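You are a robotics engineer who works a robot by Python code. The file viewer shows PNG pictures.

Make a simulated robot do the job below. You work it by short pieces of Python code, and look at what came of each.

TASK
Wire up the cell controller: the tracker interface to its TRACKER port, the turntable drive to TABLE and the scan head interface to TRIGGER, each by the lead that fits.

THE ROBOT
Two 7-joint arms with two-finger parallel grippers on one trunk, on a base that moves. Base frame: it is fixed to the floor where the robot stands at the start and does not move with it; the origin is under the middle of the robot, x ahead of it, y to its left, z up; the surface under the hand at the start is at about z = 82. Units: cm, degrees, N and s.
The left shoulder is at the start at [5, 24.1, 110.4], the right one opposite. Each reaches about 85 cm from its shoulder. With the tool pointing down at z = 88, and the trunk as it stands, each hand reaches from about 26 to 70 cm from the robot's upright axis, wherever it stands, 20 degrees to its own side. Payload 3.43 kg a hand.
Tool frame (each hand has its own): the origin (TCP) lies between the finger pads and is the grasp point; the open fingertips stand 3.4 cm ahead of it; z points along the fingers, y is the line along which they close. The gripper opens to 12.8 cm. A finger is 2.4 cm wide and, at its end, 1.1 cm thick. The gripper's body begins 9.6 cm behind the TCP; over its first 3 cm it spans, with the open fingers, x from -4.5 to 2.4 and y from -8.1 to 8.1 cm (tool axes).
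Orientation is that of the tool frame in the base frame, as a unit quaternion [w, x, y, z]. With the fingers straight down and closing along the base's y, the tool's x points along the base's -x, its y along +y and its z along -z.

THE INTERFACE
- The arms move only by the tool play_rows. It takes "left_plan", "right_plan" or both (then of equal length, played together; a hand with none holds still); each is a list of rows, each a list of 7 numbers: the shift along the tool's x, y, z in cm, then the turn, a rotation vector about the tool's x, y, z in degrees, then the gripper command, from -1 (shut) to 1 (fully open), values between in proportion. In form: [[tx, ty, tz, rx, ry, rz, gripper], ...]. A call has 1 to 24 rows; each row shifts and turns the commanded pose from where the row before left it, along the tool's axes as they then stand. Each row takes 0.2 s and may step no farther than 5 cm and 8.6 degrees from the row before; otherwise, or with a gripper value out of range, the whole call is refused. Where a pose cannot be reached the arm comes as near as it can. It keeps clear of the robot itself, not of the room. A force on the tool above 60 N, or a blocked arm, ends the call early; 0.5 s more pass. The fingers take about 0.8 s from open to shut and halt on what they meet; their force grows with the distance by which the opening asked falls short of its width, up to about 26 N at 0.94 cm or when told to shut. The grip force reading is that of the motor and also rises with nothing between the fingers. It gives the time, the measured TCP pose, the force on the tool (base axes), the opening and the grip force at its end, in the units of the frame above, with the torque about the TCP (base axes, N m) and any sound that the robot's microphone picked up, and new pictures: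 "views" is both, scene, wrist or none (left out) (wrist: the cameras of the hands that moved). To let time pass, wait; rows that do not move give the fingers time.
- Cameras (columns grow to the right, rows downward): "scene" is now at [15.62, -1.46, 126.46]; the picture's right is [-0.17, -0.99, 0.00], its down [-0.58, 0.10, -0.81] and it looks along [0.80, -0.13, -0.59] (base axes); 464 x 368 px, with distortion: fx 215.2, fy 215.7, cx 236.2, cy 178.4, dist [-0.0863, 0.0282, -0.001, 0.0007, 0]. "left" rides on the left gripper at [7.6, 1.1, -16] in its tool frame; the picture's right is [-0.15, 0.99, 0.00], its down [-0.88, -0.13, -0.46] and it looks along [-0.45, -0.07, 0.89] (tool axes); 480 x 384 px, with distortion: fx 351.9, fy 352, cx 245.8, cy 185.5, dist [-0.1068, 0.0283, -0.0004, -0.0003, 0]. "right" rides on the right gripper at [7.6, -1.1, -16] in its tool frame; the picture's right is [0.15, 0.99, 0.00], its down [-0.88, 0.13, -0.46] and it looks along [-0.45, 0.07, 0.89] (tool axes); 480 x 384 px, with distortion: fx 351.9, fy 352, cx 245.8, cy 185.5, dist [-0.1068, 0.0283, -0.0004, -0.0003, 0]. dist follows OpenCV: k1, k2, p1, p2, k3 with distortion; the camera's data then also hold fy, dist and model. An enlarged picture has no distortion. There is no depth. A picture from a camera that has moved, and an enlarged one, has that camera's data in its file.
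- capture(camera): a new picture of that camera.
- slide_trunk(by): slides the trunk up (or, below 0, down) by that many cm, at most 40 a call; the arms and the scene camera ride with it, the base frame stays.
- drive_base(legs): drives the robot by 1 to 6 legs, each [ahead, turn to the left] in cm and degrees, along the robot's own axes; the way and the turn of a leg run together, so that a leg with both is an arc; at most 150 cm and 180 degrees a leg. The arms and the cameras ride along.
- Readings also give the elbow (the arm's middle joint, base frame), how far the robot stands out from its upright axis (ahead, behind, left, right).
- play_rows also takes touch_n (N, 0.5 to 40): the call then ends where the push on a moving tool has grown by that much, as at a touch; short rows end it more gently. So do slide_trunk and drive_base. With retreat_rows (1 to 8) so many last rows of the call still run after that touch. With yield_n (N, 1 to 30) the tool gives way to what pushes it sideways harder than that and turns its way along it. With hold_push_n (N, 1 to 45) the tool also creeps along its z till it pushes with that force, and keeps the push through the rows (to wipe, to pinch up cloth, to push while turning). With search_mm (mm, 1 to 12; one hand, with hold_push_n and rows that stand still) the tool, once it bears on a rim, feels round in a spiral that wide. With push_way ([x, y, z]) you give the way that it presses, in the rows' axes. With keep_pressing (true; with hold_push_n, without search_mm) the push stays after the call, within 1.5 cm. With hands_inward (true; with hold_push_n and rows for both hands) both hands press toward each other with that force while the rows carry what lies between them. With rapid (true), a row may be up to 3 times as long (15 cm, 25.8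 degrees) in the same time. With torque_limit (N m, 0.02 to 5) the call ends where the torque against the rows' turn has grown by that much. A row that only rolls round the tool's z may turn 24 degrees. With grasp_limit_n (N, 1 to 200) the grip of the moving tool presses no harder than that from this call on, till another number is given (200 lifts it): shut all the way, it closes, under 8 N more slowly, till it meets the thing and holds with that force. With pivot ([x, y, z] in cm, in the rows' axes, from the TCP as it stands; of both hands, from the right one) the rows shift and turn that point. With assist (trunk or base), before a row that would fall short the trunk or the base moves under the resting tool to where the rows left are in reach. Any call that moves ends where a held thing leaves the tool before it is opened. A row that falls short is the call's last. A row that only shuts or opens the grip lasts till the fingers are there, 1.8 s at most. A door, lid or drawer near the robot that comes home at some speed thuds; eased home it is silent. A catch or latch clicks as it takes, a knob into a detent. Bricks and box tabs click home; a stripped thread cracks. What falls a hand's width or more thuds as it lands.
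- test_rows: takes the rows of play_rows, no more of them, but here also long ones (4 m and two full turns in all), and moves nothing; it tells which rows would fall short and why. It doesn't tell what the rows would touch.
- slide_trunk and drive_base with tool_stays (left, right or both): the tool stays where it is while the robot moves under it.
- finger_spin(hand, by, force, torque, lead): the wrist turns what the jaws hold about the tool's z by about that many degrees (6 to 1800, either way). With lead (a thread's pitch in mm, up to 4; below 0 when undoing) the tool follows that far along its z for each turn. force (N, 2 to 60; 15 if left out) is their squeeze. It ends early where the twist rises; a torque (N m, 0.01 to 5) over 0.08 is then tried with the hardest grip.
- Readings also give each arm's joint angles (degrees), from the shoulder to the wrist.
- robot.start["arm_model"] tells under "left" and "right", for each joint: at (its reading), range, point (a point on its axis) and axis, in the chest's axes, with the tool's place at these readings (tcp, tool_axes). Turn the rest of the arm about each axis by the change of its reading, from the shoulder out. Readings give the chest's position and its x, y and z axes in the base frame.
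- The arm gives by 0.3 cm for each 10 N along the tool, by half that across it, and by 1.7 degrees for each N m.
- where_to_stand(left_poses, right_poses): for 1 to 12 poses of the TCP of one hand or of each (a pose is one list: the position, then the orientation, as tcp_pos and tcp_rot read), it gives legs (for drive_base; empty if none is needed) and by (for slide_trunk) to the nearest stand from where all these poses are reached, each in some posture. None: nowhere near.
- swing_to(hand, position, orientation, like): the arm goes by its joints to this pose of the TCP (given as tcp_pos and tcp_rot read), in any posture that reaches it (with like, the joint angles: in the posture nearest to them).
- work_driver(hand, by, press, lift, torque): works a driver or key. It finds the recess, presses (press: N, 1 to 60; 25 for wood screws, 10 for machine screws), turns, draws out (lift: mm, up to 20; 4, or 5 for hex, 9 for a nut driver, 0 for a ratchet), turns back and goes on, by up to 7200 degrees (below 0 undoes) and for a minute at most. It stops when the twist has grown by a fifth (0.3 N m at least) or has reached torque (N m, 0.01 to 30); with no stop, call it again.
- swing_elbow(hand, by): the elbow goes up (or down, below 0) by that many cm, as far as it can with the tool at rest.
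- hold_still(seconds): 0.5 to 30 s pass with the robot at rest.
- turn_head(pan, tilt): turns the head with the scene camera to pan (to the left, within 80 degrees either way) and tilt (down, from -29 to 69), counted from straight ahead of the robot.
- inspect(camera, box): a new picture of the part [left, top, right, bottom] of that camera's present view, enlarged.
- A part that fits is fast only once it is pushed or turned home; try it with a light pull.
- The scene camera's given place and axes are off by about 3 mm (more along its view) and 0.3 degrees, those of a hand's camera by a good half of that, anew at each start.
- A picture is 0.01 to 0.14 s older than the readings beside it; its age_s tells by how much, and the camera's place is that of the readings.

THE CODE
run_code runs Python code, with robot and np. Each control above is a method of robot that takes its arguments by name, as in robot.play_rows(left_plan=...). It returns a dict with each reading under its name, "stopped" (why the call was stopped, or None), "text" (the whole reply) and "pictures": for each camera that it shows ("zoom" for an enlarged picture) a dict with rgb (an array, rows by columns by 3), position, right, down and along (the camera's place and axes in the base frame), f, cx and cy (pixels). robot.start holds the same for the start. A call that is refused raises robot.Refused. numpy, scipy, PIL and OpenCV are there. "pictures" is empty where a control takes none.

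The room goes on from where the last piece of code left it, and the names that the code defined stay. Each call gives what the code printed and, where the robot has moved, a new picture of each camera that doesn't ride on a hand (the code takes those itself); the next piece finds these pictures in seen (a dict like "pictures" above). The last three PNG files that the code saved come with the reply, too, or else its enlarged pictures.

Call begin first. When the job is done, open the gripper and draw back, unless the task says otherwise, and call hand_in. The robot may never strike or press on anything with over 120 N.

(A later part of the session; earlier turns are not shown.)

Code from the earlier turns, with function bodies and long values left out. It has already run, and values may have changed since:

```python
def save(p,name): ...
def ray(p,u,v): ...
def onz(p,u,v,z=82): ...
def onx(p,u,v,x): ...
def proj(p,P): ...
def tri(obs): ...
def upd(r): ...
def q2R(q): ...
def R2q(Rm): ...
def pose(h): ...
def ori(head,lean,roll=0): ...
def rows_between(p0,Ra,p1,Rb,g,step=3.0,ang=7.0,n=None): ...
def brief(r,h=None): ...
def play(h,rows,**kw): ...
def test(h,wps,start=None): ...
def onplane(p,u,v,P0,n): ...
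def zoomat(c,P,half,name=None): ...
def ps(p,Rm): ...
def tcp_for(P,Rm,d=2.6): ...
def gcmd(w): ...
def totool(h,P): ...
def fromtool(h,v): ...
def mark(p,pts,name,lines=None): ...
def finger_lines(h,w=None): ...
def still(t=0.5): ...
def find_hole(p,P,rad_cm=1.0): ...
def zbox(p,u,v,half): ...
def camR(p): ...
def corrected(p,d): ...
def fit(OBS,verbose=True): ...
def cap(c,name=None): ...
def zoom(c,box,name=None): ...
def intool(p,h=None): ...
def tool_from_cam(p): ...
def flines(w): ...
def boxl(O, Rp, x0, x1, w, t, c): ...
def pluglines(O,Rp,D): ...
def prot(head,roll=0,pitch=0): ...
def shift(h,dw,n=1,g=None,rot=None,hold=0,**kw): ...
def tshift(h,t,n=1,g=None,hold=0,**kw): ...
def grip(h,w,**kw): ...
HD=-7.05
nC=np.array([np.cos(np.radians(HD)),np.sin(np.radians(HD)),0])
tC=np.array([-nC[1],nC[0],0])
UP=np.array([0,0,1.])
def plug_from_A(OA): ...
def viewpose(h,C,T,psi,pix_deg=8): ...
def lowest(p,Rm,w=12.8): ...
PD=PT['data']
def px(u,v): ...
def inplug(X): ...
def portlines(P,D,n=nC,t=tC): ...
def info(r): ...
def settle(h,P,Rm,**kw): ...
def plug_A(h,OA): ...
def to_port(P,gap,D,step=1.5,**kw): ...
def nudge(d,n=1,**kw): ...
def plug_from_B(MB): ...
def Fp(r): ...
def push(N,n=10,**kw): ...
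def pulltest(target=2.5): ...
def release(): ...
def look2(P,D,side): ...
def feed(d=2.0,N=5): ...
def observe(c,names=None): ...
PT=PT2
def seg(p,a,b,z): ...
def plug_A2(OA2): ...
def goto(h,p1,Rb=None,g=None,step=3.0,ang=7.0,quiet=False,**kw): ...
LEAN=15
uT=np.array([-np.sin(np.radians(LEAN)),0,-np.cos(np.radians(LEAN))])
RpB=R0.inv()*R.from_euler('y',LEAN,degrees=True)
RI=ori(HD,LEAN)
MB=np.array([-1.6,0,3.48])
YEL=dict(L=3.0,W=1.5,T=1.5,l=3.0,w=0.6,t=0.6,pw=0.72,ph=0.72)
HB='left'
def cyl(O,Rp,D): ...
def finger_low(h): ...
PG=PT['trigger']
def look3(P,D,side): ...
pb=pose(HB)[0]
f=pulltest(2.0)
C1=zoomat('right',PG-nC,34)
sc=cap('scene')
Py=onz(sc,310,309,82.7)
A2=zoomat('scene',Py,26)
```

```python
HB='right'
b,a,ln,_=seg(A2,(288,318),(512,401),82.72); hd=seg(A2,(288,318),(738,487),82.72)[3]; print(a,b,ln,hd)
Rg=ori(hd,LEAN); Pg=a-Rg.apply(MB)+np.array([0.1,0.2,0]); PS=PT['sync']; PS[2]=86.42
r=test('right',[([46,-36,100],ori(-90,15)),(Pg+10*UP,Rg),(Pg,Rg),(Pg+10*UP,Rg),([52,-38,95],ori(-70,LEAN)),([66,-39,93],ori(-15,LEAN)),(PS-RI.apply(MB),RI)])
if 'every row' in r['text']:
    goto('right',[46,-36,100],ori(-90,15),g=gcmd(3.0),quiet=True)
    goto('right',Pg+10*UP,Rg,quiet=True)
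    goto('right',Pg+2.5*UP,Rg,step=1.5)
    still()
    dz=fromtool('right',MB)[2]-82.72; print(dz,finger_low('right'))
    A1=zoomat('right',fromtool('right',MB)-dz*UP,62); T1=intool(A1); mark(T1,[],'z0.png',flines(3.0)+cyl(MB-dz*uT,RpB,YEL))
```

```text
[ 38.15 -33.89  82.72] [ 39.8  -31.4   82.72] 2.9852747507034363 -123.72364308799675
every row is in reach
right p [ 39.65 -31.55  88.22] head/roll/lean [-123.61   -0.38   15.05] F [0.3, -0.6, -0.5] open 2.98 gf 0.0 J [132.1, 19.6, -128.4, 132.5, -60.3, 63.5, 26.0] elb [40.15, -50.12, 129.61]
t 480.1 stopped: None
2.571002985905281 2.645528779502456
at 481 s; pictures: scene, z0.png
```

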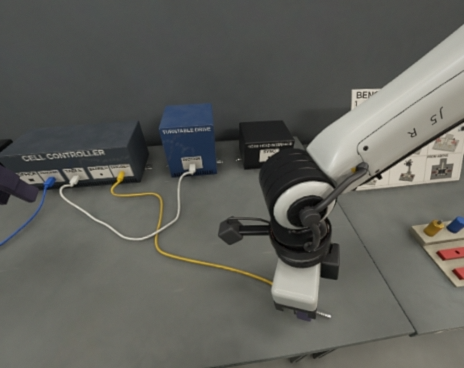

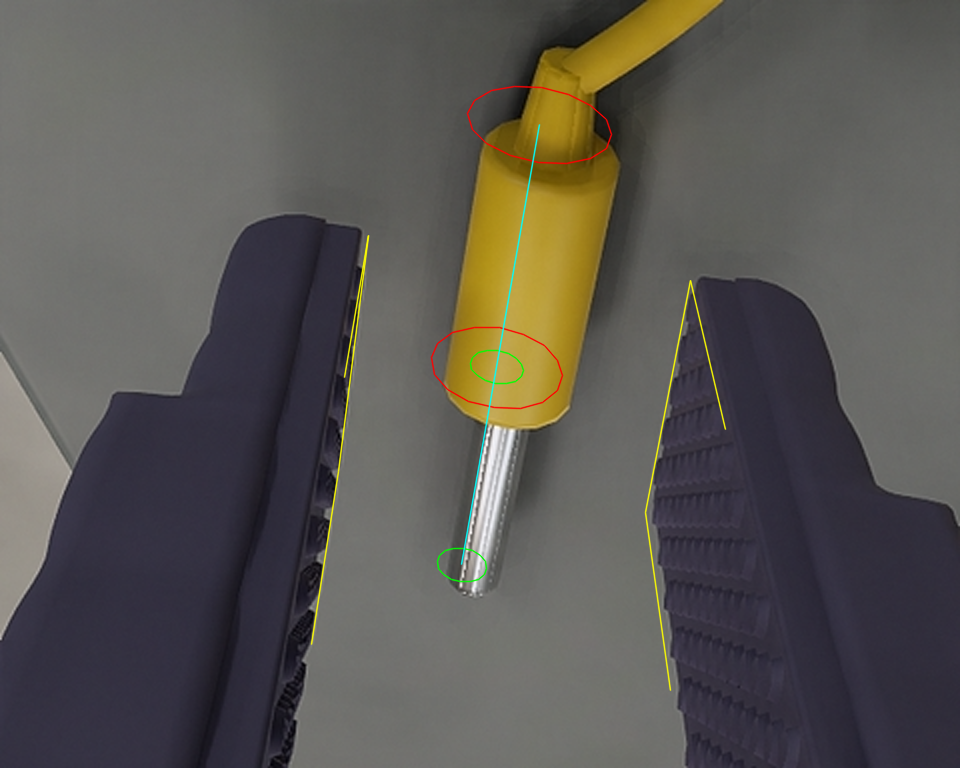

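```python
nudge([0.27,0.19,-0.3],1)
r=nudge([0,0,-3.0],18,touch_n=3); brief(r,'right')
nudge([0,0,0.07],1); brief(still(),'right'); print(finger_low('right'))
A1=zoomat('right',fromtool('right',MB),62); T1=intool(A1); mark(T1,[],'z0.png',flines(3.0)+cyl(MB,RpB,YEL))
```

```text
right p [ 39.74 -31.88  85.6 ] head/roll/lean [-123.54   -0.28   14.86] F [0.8, -0.6, 0.8] open 2.98 gf 0.1 J [128.8, 18.0, -131.3, 132.6, -65.2, 60.2, 28.3] elb [41.7, -49.37, 128.18]
t 484.8 stopped: stopped in row 16 (right hand): the force on the tool changed by as much as was asked; the commanded pose now lies on the row's line, as far along as the tool got
right p [ 39.86 -31.92  85.63] head/roll/lean [-123.61   -0.37   14.79] F [0.1, -0.2, 0.5] open 2.98 gf 0.1 J [128.9, 18.2, -131.2, 132.6, -65.0, 60.4, 28.2] elb [41.47, -49.69, 128.36]
t 485.7 stopped: None
0.03637888259601141
at 486 s; pictures: scene, z0.png
```

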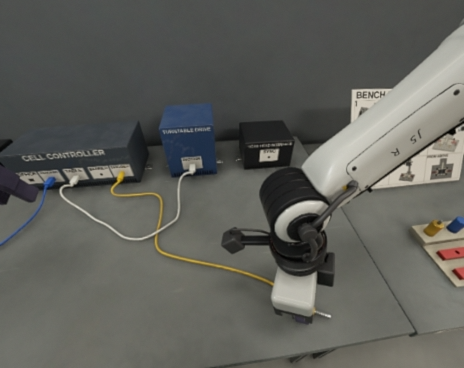

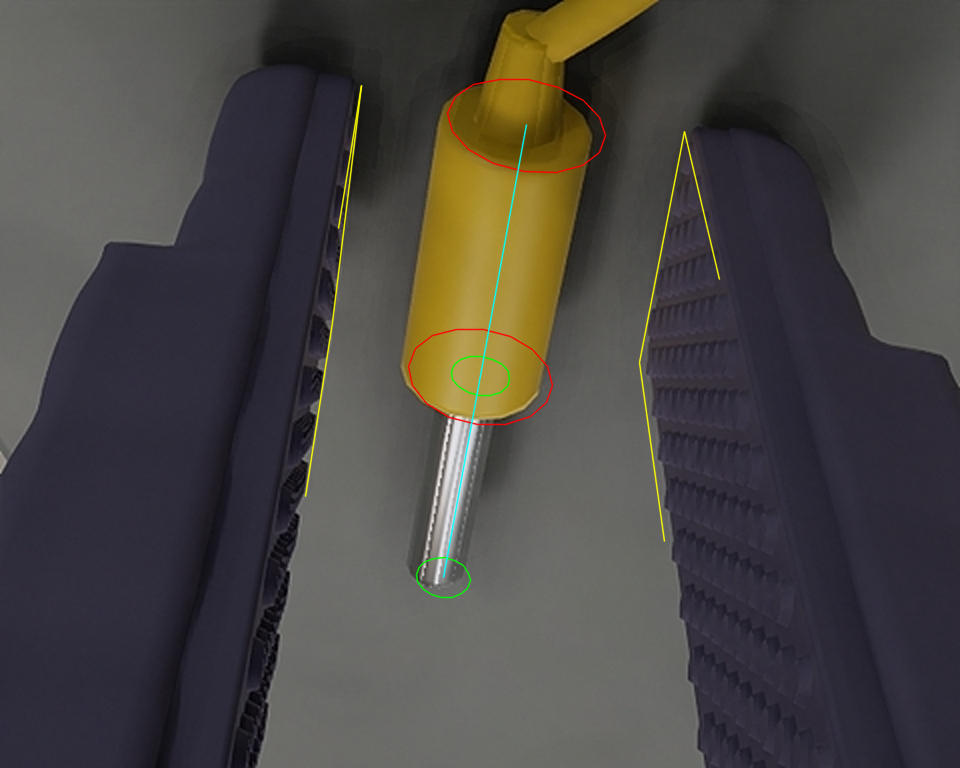

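```python
nudge([0,-0.1,0.02],1,hold=1)
grip('right',1.9)
r=grip('right',0); brief(r,'right'); assert 1.1<r['right_opening']<1.6
nudge([0,0,5],6)
goto('right',[50,-36,92],ori(-75,LEAN),step=2,ang=5,touch_n=5)
goto('right',[62,-38,91],ori(-25,LEAN),step=2,ang=5,touch_n=5)
A1=zoomat('right',fromtool('right',MB),62); T1=intool(A1); mark(T1,[],'z0.png',cyl(MB,RpB,YEL))
```

```text
right p [ 39.86 -31.92  85.62] head/roll/lean [-123.61   -0.37   14.79] F [0.1, 0.0, 0.1] open 1.28 gf 26.3 J [128.9, 18.1, -131.2, 132.6, -65.0, 60.4, 28.2] elb [41.47, -49.69, 128.36]
t 487.6 stopped: None
right p [ 49.93 -35.96  92.06] head/roll/lean [-74.82   0.03  15.18] F [0.1, -0.4, 0.1] open 1.28 gf 25.7 J [131.5, 30.0, -125.8, 124.4, -73.2, 75.4, -29.7] elb [38.28, -55.15, 127.99]
t 494.3 stopped: None
right p [ 61.92 -38.17  91.07] head/roll/lean [-24.84  -0.15  15.33] F [0.0, -0.3, 0.3] open 1.28 gf 26.0 J [122.5, 36.2, -124.5, 108.9, -84.9, 68.6, -92.7] elb [39.38, -57.99, 123.45]
t 499.7 stopped: None
at 500 s; pictures: scene, z0.png
```

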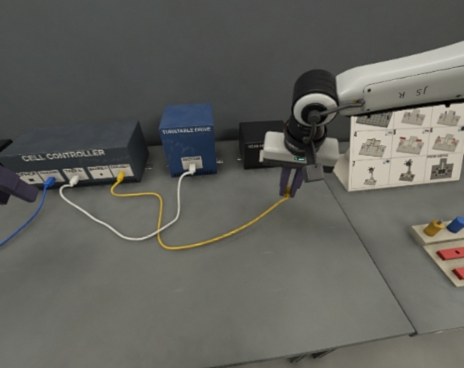

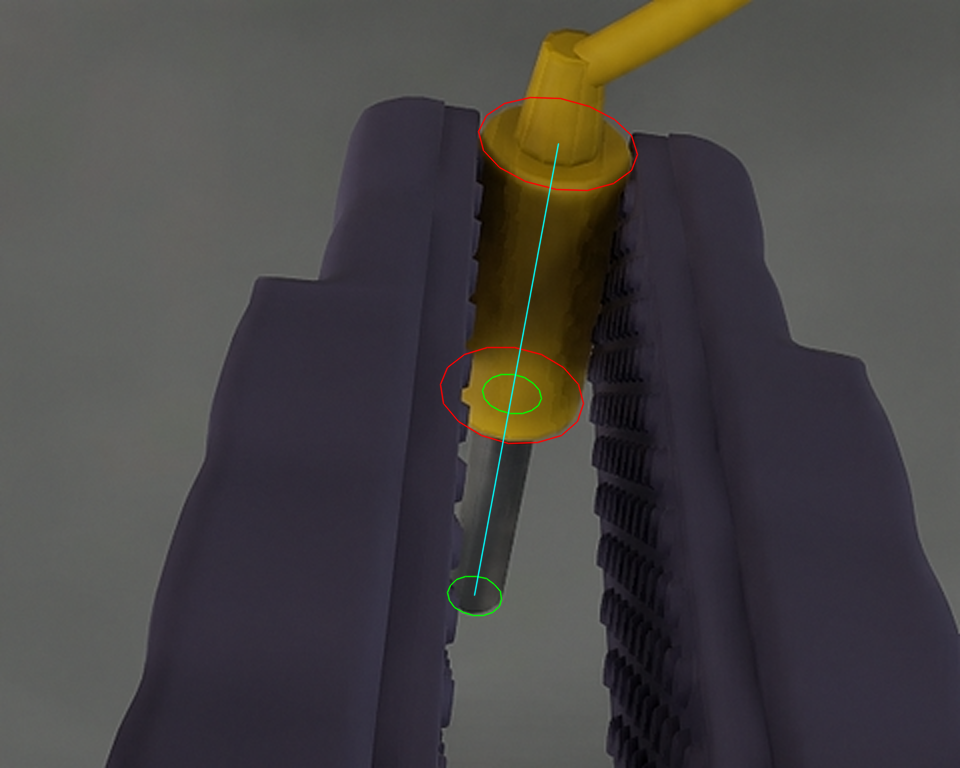

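```python
goto('right',[68,-38.5,90],RI,step=1.5,ang=5,touch_n=5,quiet=True)
to_port(PS,2.5,YEL,step=1.0,touch_n=5)
Tg=PS-3*nC
for psi in (0,20,40):
    p,Rm=viewpose('left',Tg+36*tC-14*nC+11*UP,Tg,psi)
    r=robot.test_rows(left_plan=rows_between(*pose('left'),p+6*UP-4*nC,Rm,1,n=3)+rows_between(p+6*UP-4*nC,Rm,p,Rm,1,n=1))
    print(psi,p,lowest(p,Rm,9),'wrist',p+Rm.apply([0,0,-23.6]),r['text'][:140])
still()
B2=zoomat('right',PS,130); mark(B2,[PS],'z2.png',[(PS+a*UP-12*tC,PS+a*UP+12*tC,(255,0,0)) for a in (-4.42,-1.5,2.7)])
```

```text
right p [ 71.37 -38.85  89.27] head/roll/lean [-7.15  0.12 14.73] F [0.3, 0.1, -0.6] open 1.28 gf 25.8 J [112.6, 31.4, -121.4, 85.9, -80.9, 64.1, -126.5] elb [42.41, -55.97, 120.02]
t 504.4 stopped: None
0 [ 71.   -19.14  94.66] (array([ 60.09, -24.26,  91.09]), array([ 77.93,   4.12, 113.04])) wrist [ 66.26  -0.37 108.16] every row is in reach
20 [ 70.27 -19.29  94.53] (array([ 57.86, -23.89,  90.47]), array([ 76.69,   3.36, 112.91])) wrist [ 62.95  -1.04 107.59] every row is in reach
40 [ 69.61 -19.35  94.16] (array([ 53.84, -23.32,  88.7 ]), array([ 76.14,   2.71, 112.21])) wrist [ 59.95  -1.32 105.94] every row is in reach
at 505 s; pictures: scene, z2.png
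```

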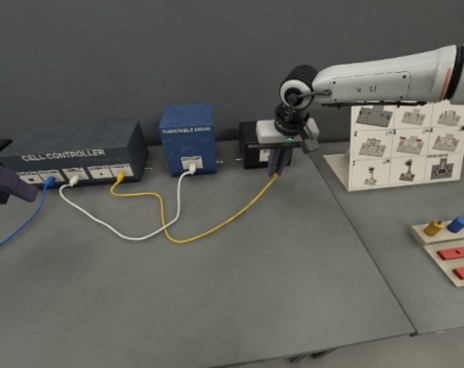

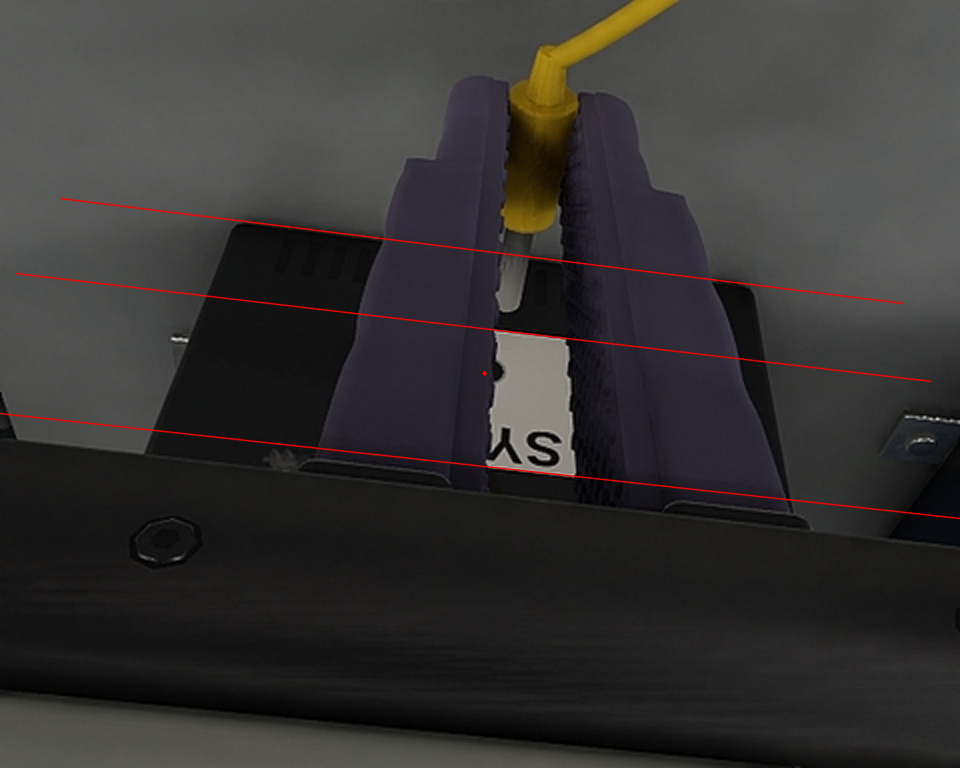

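```python
p,Rm=viewpose('left',Tg+36*tC-15*nC+11*UP,Tg,20)
goto('left',p+6*UP-4*nC,Rm,g=gcmd(9),quiet=True); goto('left',p,Rm,quiet=True)
nudge([1.5,-0.15,0.0],3)
B1,C1=look3(PS,YEL,'left')
O,Rp=plug_from_B(MB); mark(C1,[PS],'z2.png',cyl(O,Rp,YEL))
```

```text
port by readings [3.82 0.09 0.06]
at 511 s; pictures: scene, z1.png, z0.png, z2.png
```

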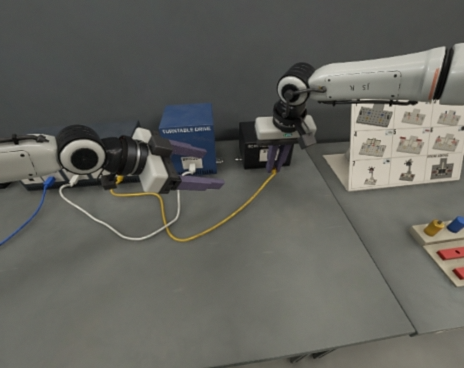

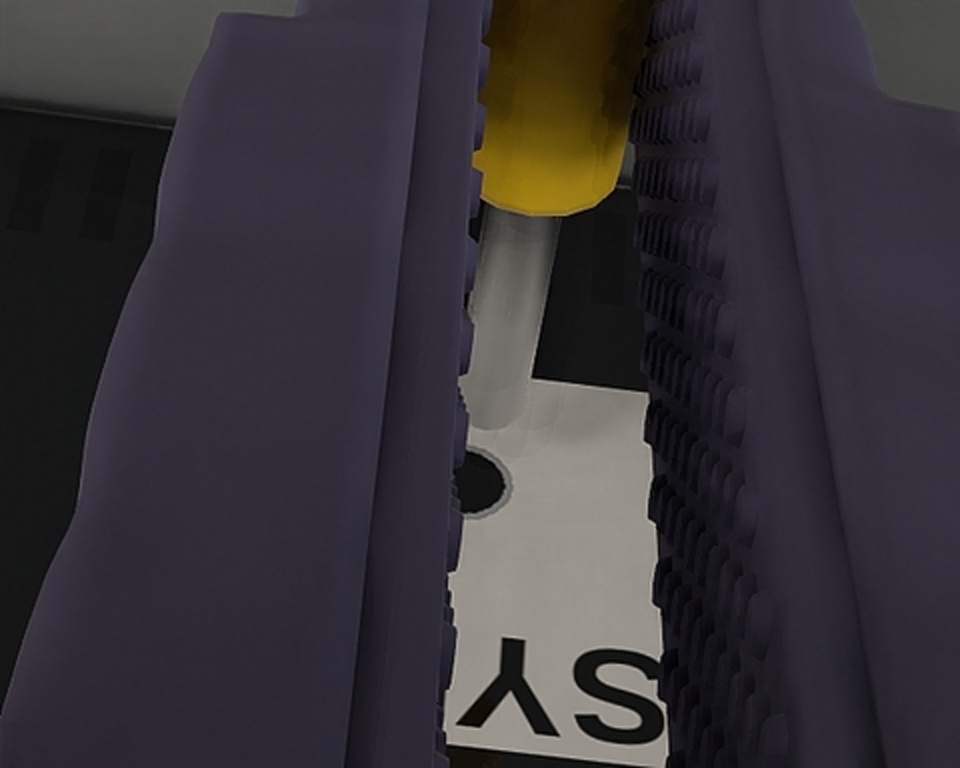

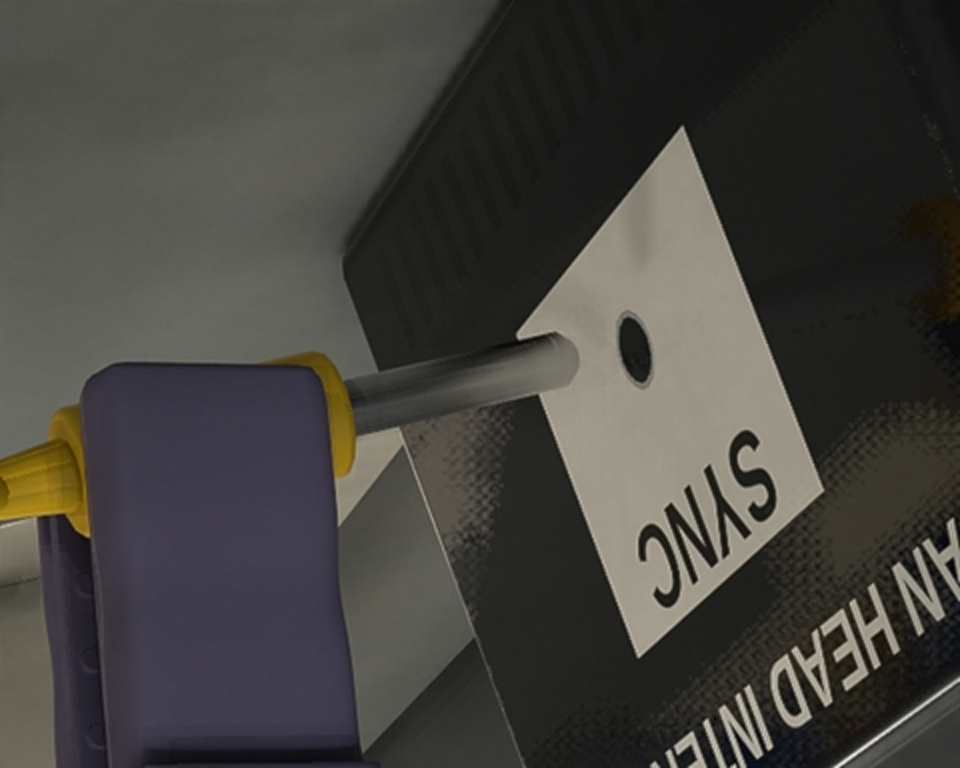

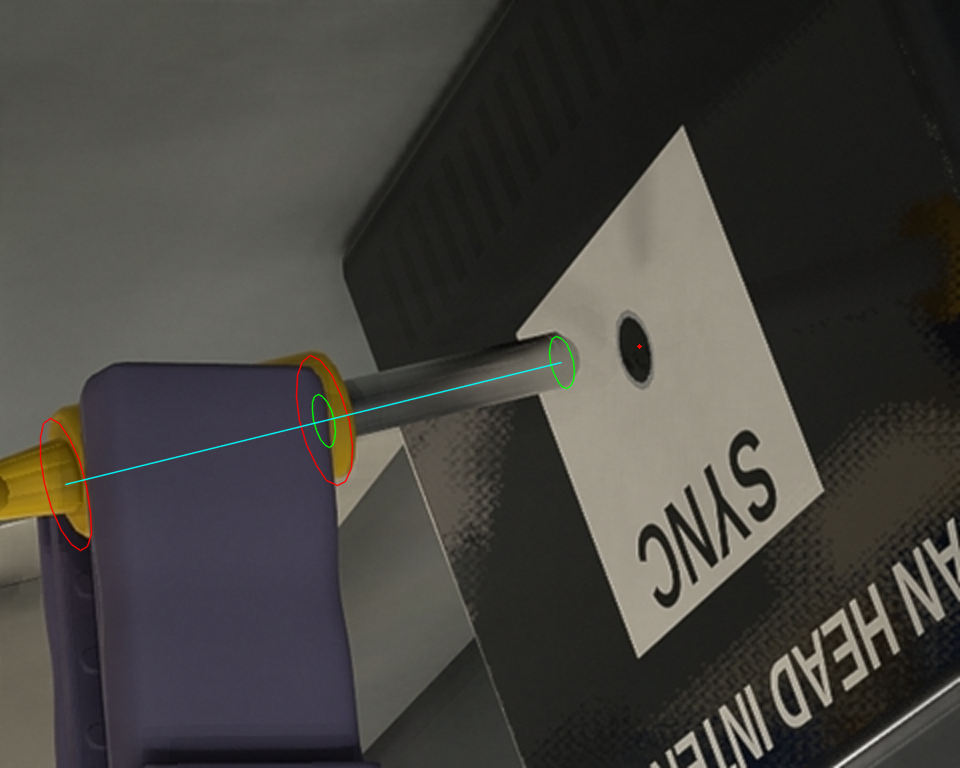

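```python
nudge([0.3,-0.12,0.04],1)
feed(3.0)
B1,C1=look3(PS,YEL,'left')
```

```text
stopped in row 18 (right hand): the force on the tool changed by as much as was asked; the commanded pose now lies on the row's line, as far along as the tool got None
F [ 3.12  1.7  -1.  ] moved [2.07 0.01 0.05]
port by readings [ 1.58  0.18 -0.03]
at 516 s; pictures: scene, z1.png, z0.png
```

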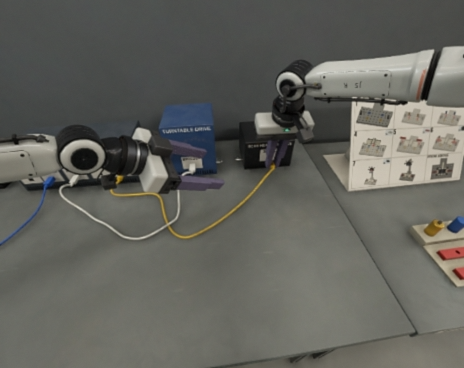

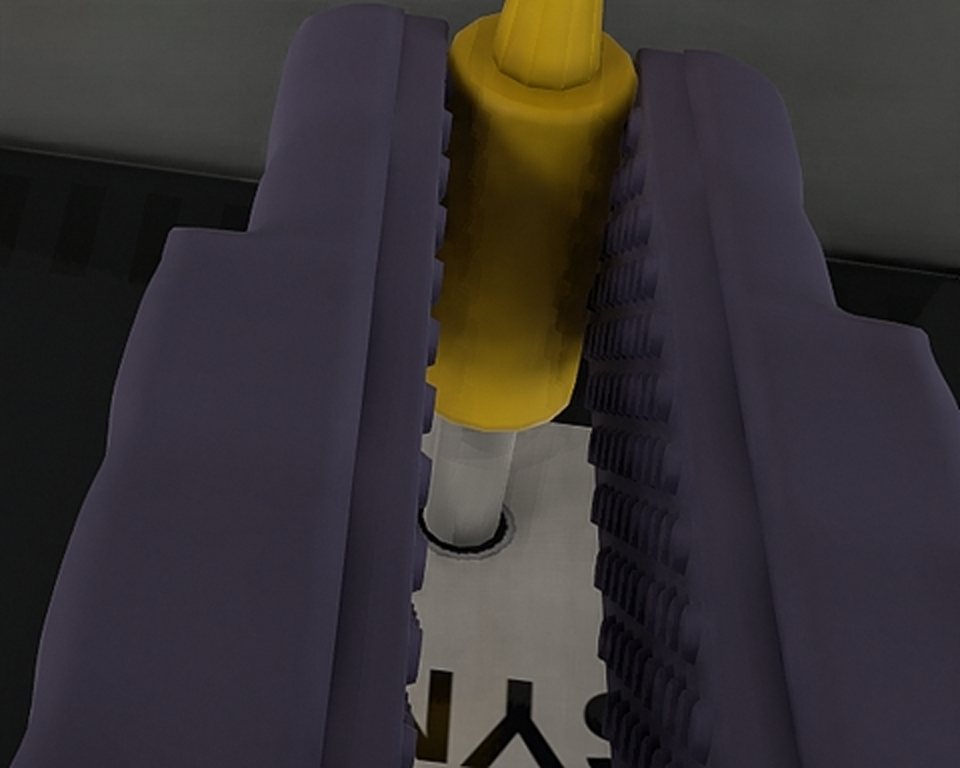

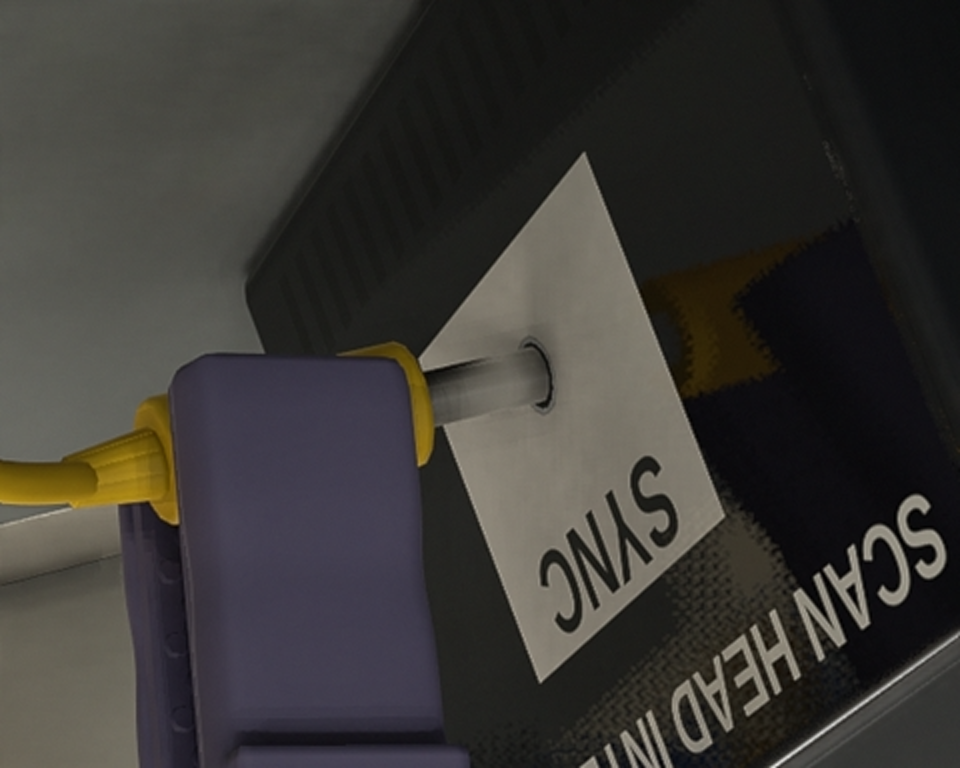

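```python
r=push(14,22)
B1,C1=look3(PS,YEL,'left')
```

```text
right p [ 76.7  -39.63  89.5 ] head/roll/lean [-6.9   0.26 13.79] F [-12.1, 1.6, 1.2] open 1.28 gf 25.5 J [106.7, 25.0, -117.8, 66.9, -76.7, 67.2, -138.8] elb [45.24, -53.01, 117.78]
t 521.0 stopped: None
   >> heard: snap [('heard', 'snap')]
moved [1.59 0.12 0.12]
port by readings [ 0.06  0.08 -0.08]
at 522 s; pictures: scene, z1.png, z0.png
```

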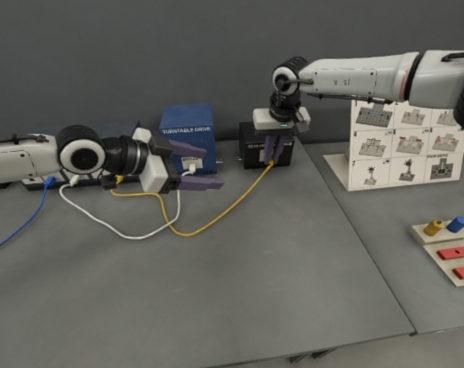

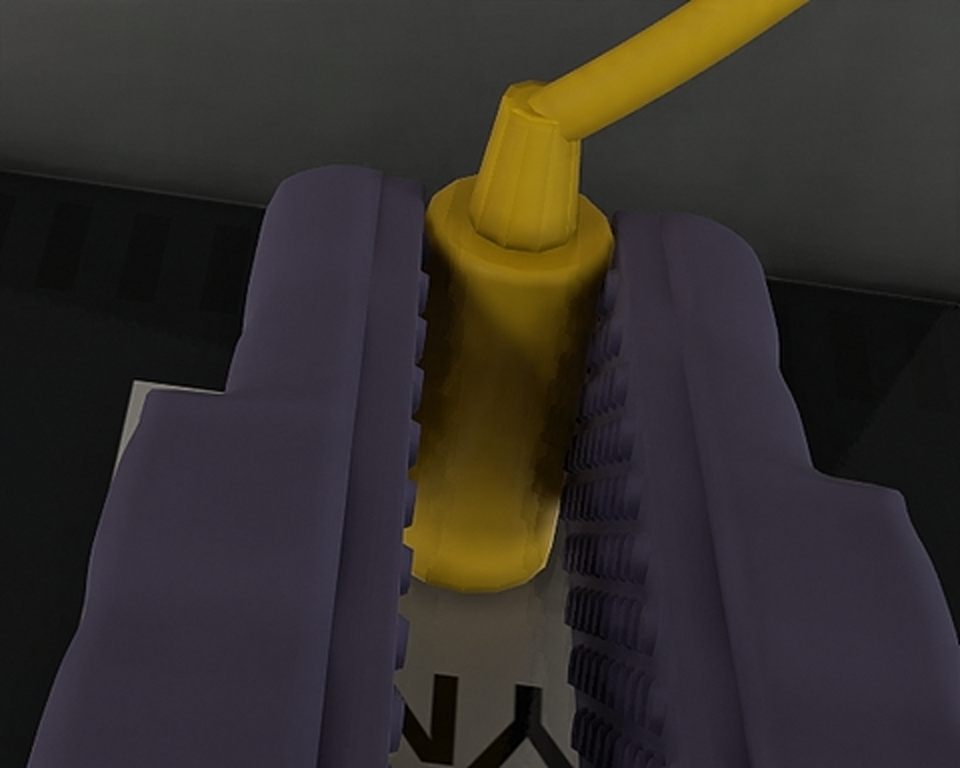

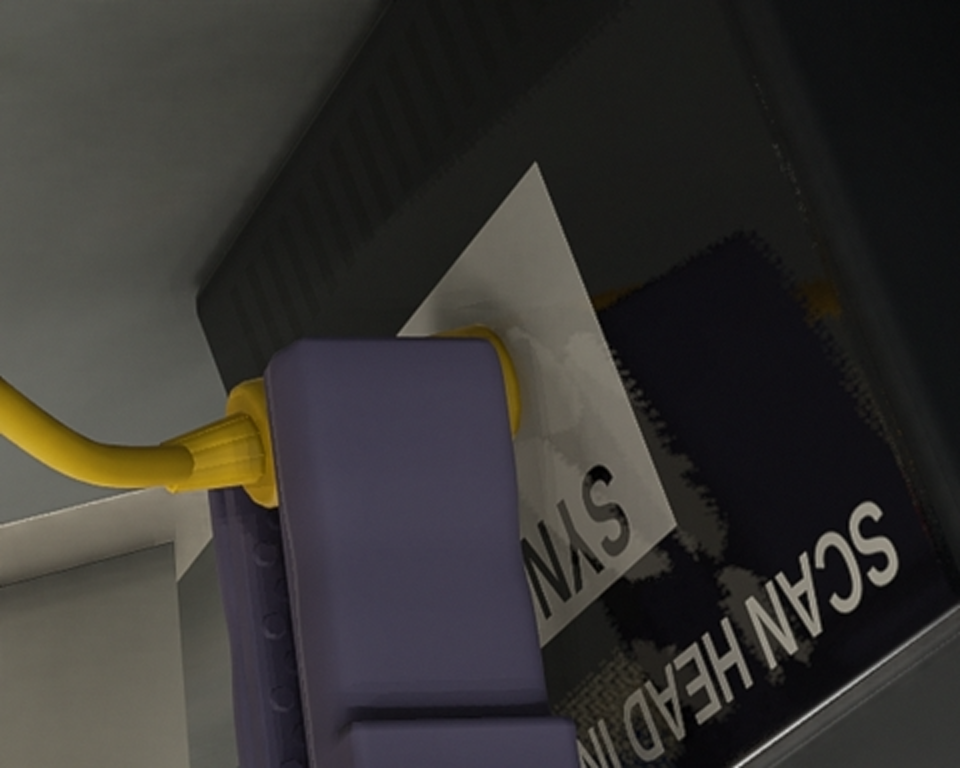

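```python
pb=pose(HB)[0]
f=pulltest(2.0)
assert f[0]>1.5 and abs((pose(HB)[0]-pb)@nC)<0.12
release()
C1=zoomat('left',PS-nC,34); mark(C1,[],'z0.png')
goto('right',[64,-39,103],RI,quiet=True)
goto('left',[64,-10,106],ori(-50,25),quiet=True)
goto('left',[52,14,110],ori(HD,15),g=1,quiet=True)
goto('right',[48,-42,110],ori(HD,15),g=1,quiet=True)
goto('left',[44,24,114],ori(HD,10),g=1,quiet=True)
r=upd(robot.turn_head(pan=14,tilt=36)); r=still(2); info(r)
Z=zoomat('scene',[83,12,86],38); mark(Z,[],'z1.png')
Z=zoomat('scene',[80,-28,86],55); mark(Z,[],'z2.png')
```

```text
F0 [-12.76   1.34   1.1 ]
0.2 F [-7.77  1.76  0.6 ] moved [-0.02  0.01 -0.02] None None
0.16 F [-5.43  1.55  0.2 ] moved [-0.02  0.01 -0.02] None None
0.12 F [-4.81  0.61  0.3 ] moved [-0.03  0.01 -0.03] None None
0.11 F [-2.14  1.04  0.6 ] moved [-0.04  0.01 -0.04] None None
0.07 F [-0.12  0.99 -3.5 ] moved [-0.05  0.   -0.05] None None
0.04 F [ 0.55  2.08 -2.  ] moved [-0.05  0.   -0.05] None None
0.04 F [ 1.96  1.25 -0.6 ] moved [-0.01 -0.08 -0.06] None None
0.04 F [ 3.29  1.92 -1.5 ] moved [-0.01 -0.09 -0.06] None None
[0.27 1.04 0.  ]
right p [ 75.14 -39.56  94.31] head/roll/lean [-6.8   0.2  14.95] F [-0.8, 0.4, 0.6] open 3.39 gf 0.1 J [112.4, 27.8, -116.1, 72.5, -76.6, 71.1, -136.6] elb [43.5, -54.61, 120.24]
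t 532.1 stopped: None
   >>  []
  ERR 5.5 2.24
   >>  []
   >>  []
at 544 s; pictures: scene, z0.png, z1.png, z2.png
```

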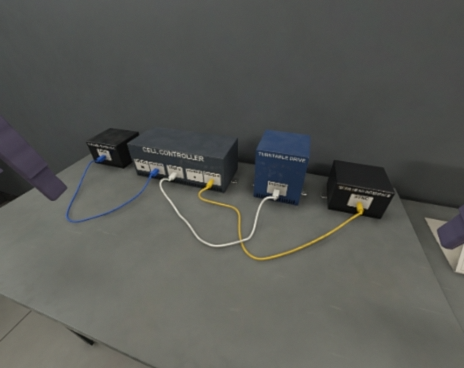

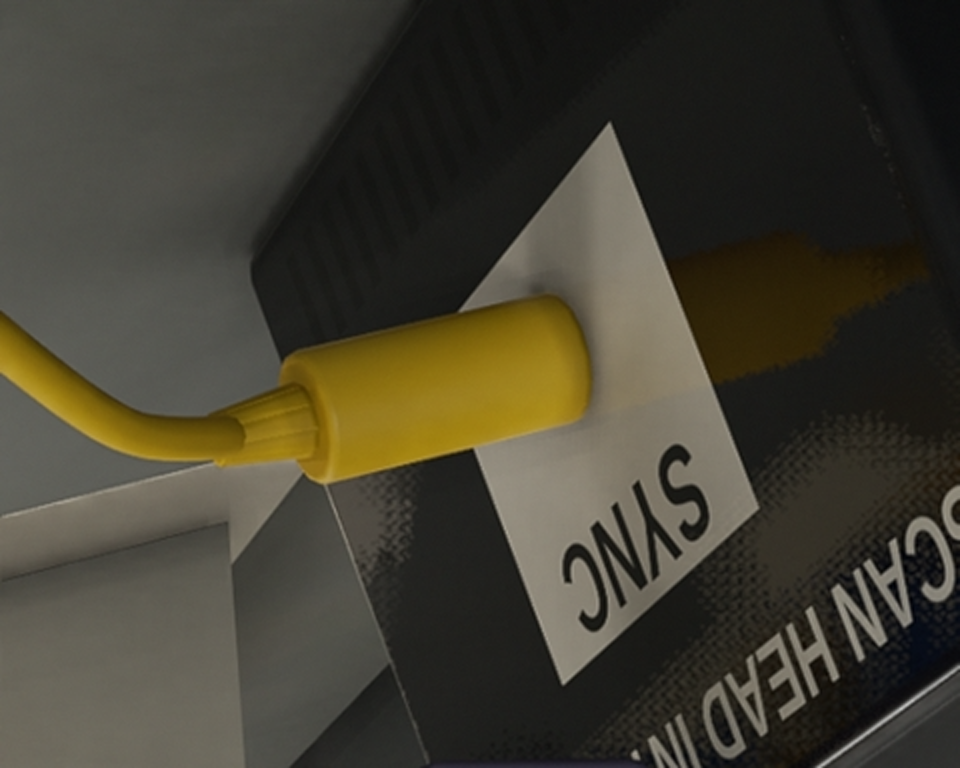

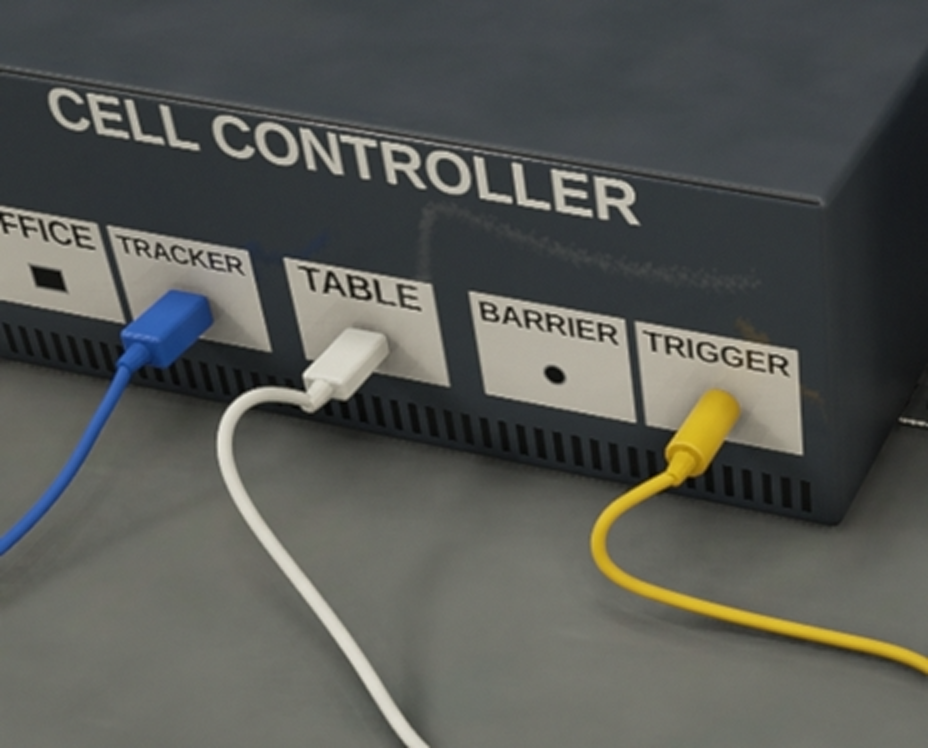

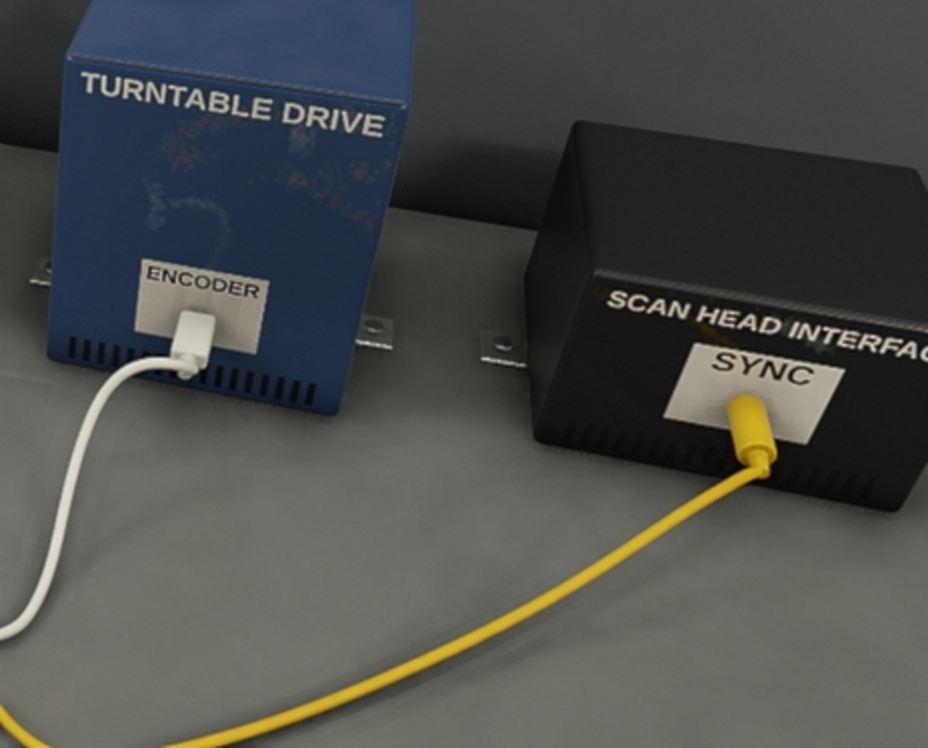

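```python
brief(still())
Z=zoomat('scene',PD,22); mark(Z,[],'z0.png')
goto('right',[44,-50,116],ori(HD,15),quiet=True)
r=upd(robot.turn_head(pan=-10,tilt=42)); sc=cap('scene')
print('poster corner now at pixel',proj(sc,[63.32,-58.91,82]))
mark(sc,[[63.32,-58.91,82]],'z1.png'); brief(still())
```

```text
left p [ 47.09  19.77 112.33] head/roll/lean [-7.3  -0.26 12.21] F [-0.5, -0.1, 0.0] open 12.81 gf 0.0 J [166.2, 80.2, -116.9, 119.4, 118.8, -115.7, 40.7] elb [26.44, 38.7, 117.15]
right p [ 47.99 -41.85 110.21] head/roll/lean [-7.04  0.11 14.84] F [-0.3, -0.2, -0.1] open 12.81 gf 0.0 J [149.4, 58.3, -109.1, 122.7, -60.9, 95.1, -115.6] elb [25.99, -65.46, 125.66]
t 544.1 stopped: None
poster corner now at pixel [349.3 193.1]
left p [ 47.09  19.77 112.33] head/roll/lean [-7.17 -0.16 12.09] F [0.0, -1.1, 0.0] open 12.81 gf 0.0 J [166.2, 80.2, -116.9, 119.4, 118.8, -115.7, 40.7] elb [26.44, 38.7, 117.15]
right p [ 43.91 -50.3  116.01] head/roll/lean [-7.1  -0.34 14.98] F [-0.4, 0.2, 0.9] open 12.81 gf 0.0 J [155.7, 69.4, -103.7, 115.5, -59.0, 113.3, -127.2] elb [21.84, -68.18, 122.16]
t 547.1 stopped: None
at 547 s; pictures: scene, z0.png, z1.png
```

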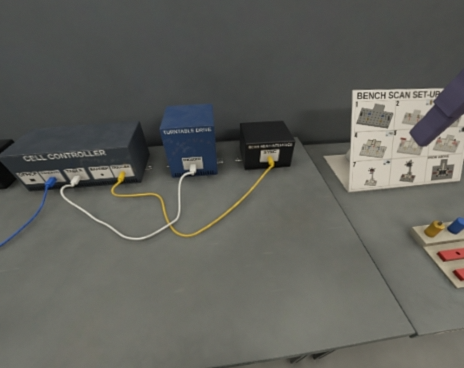

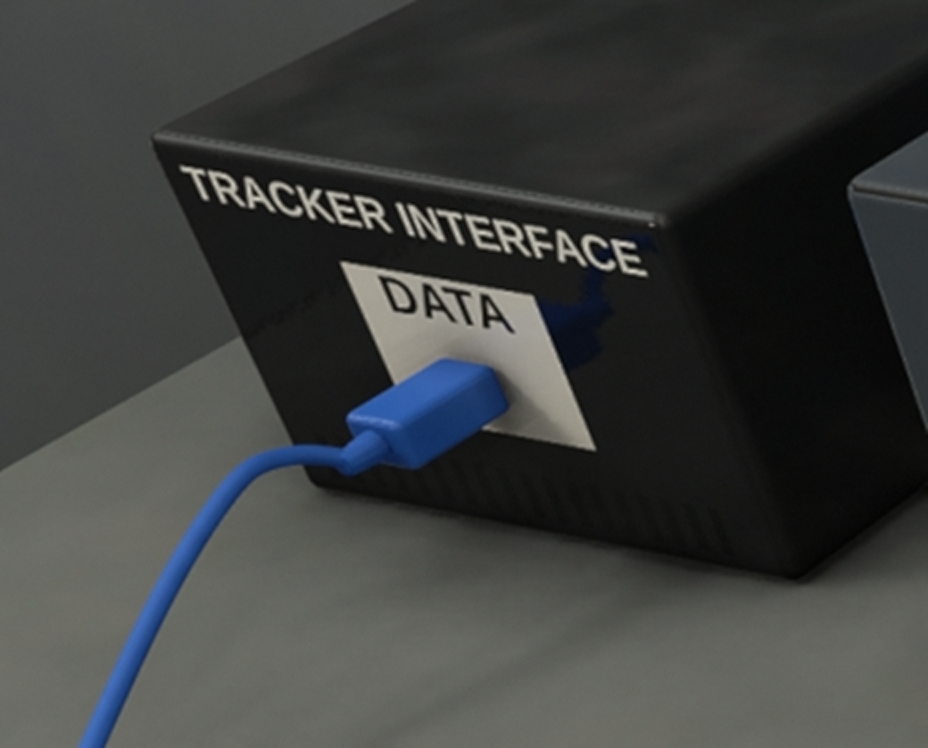

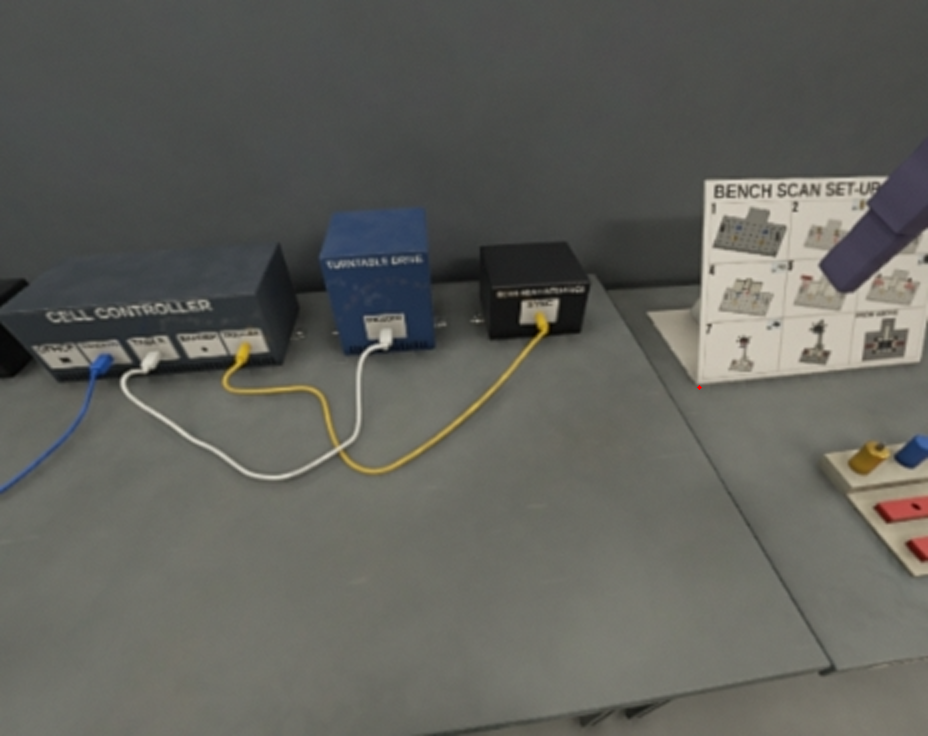

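Request:
hand_in()

```text
Handed in.
```

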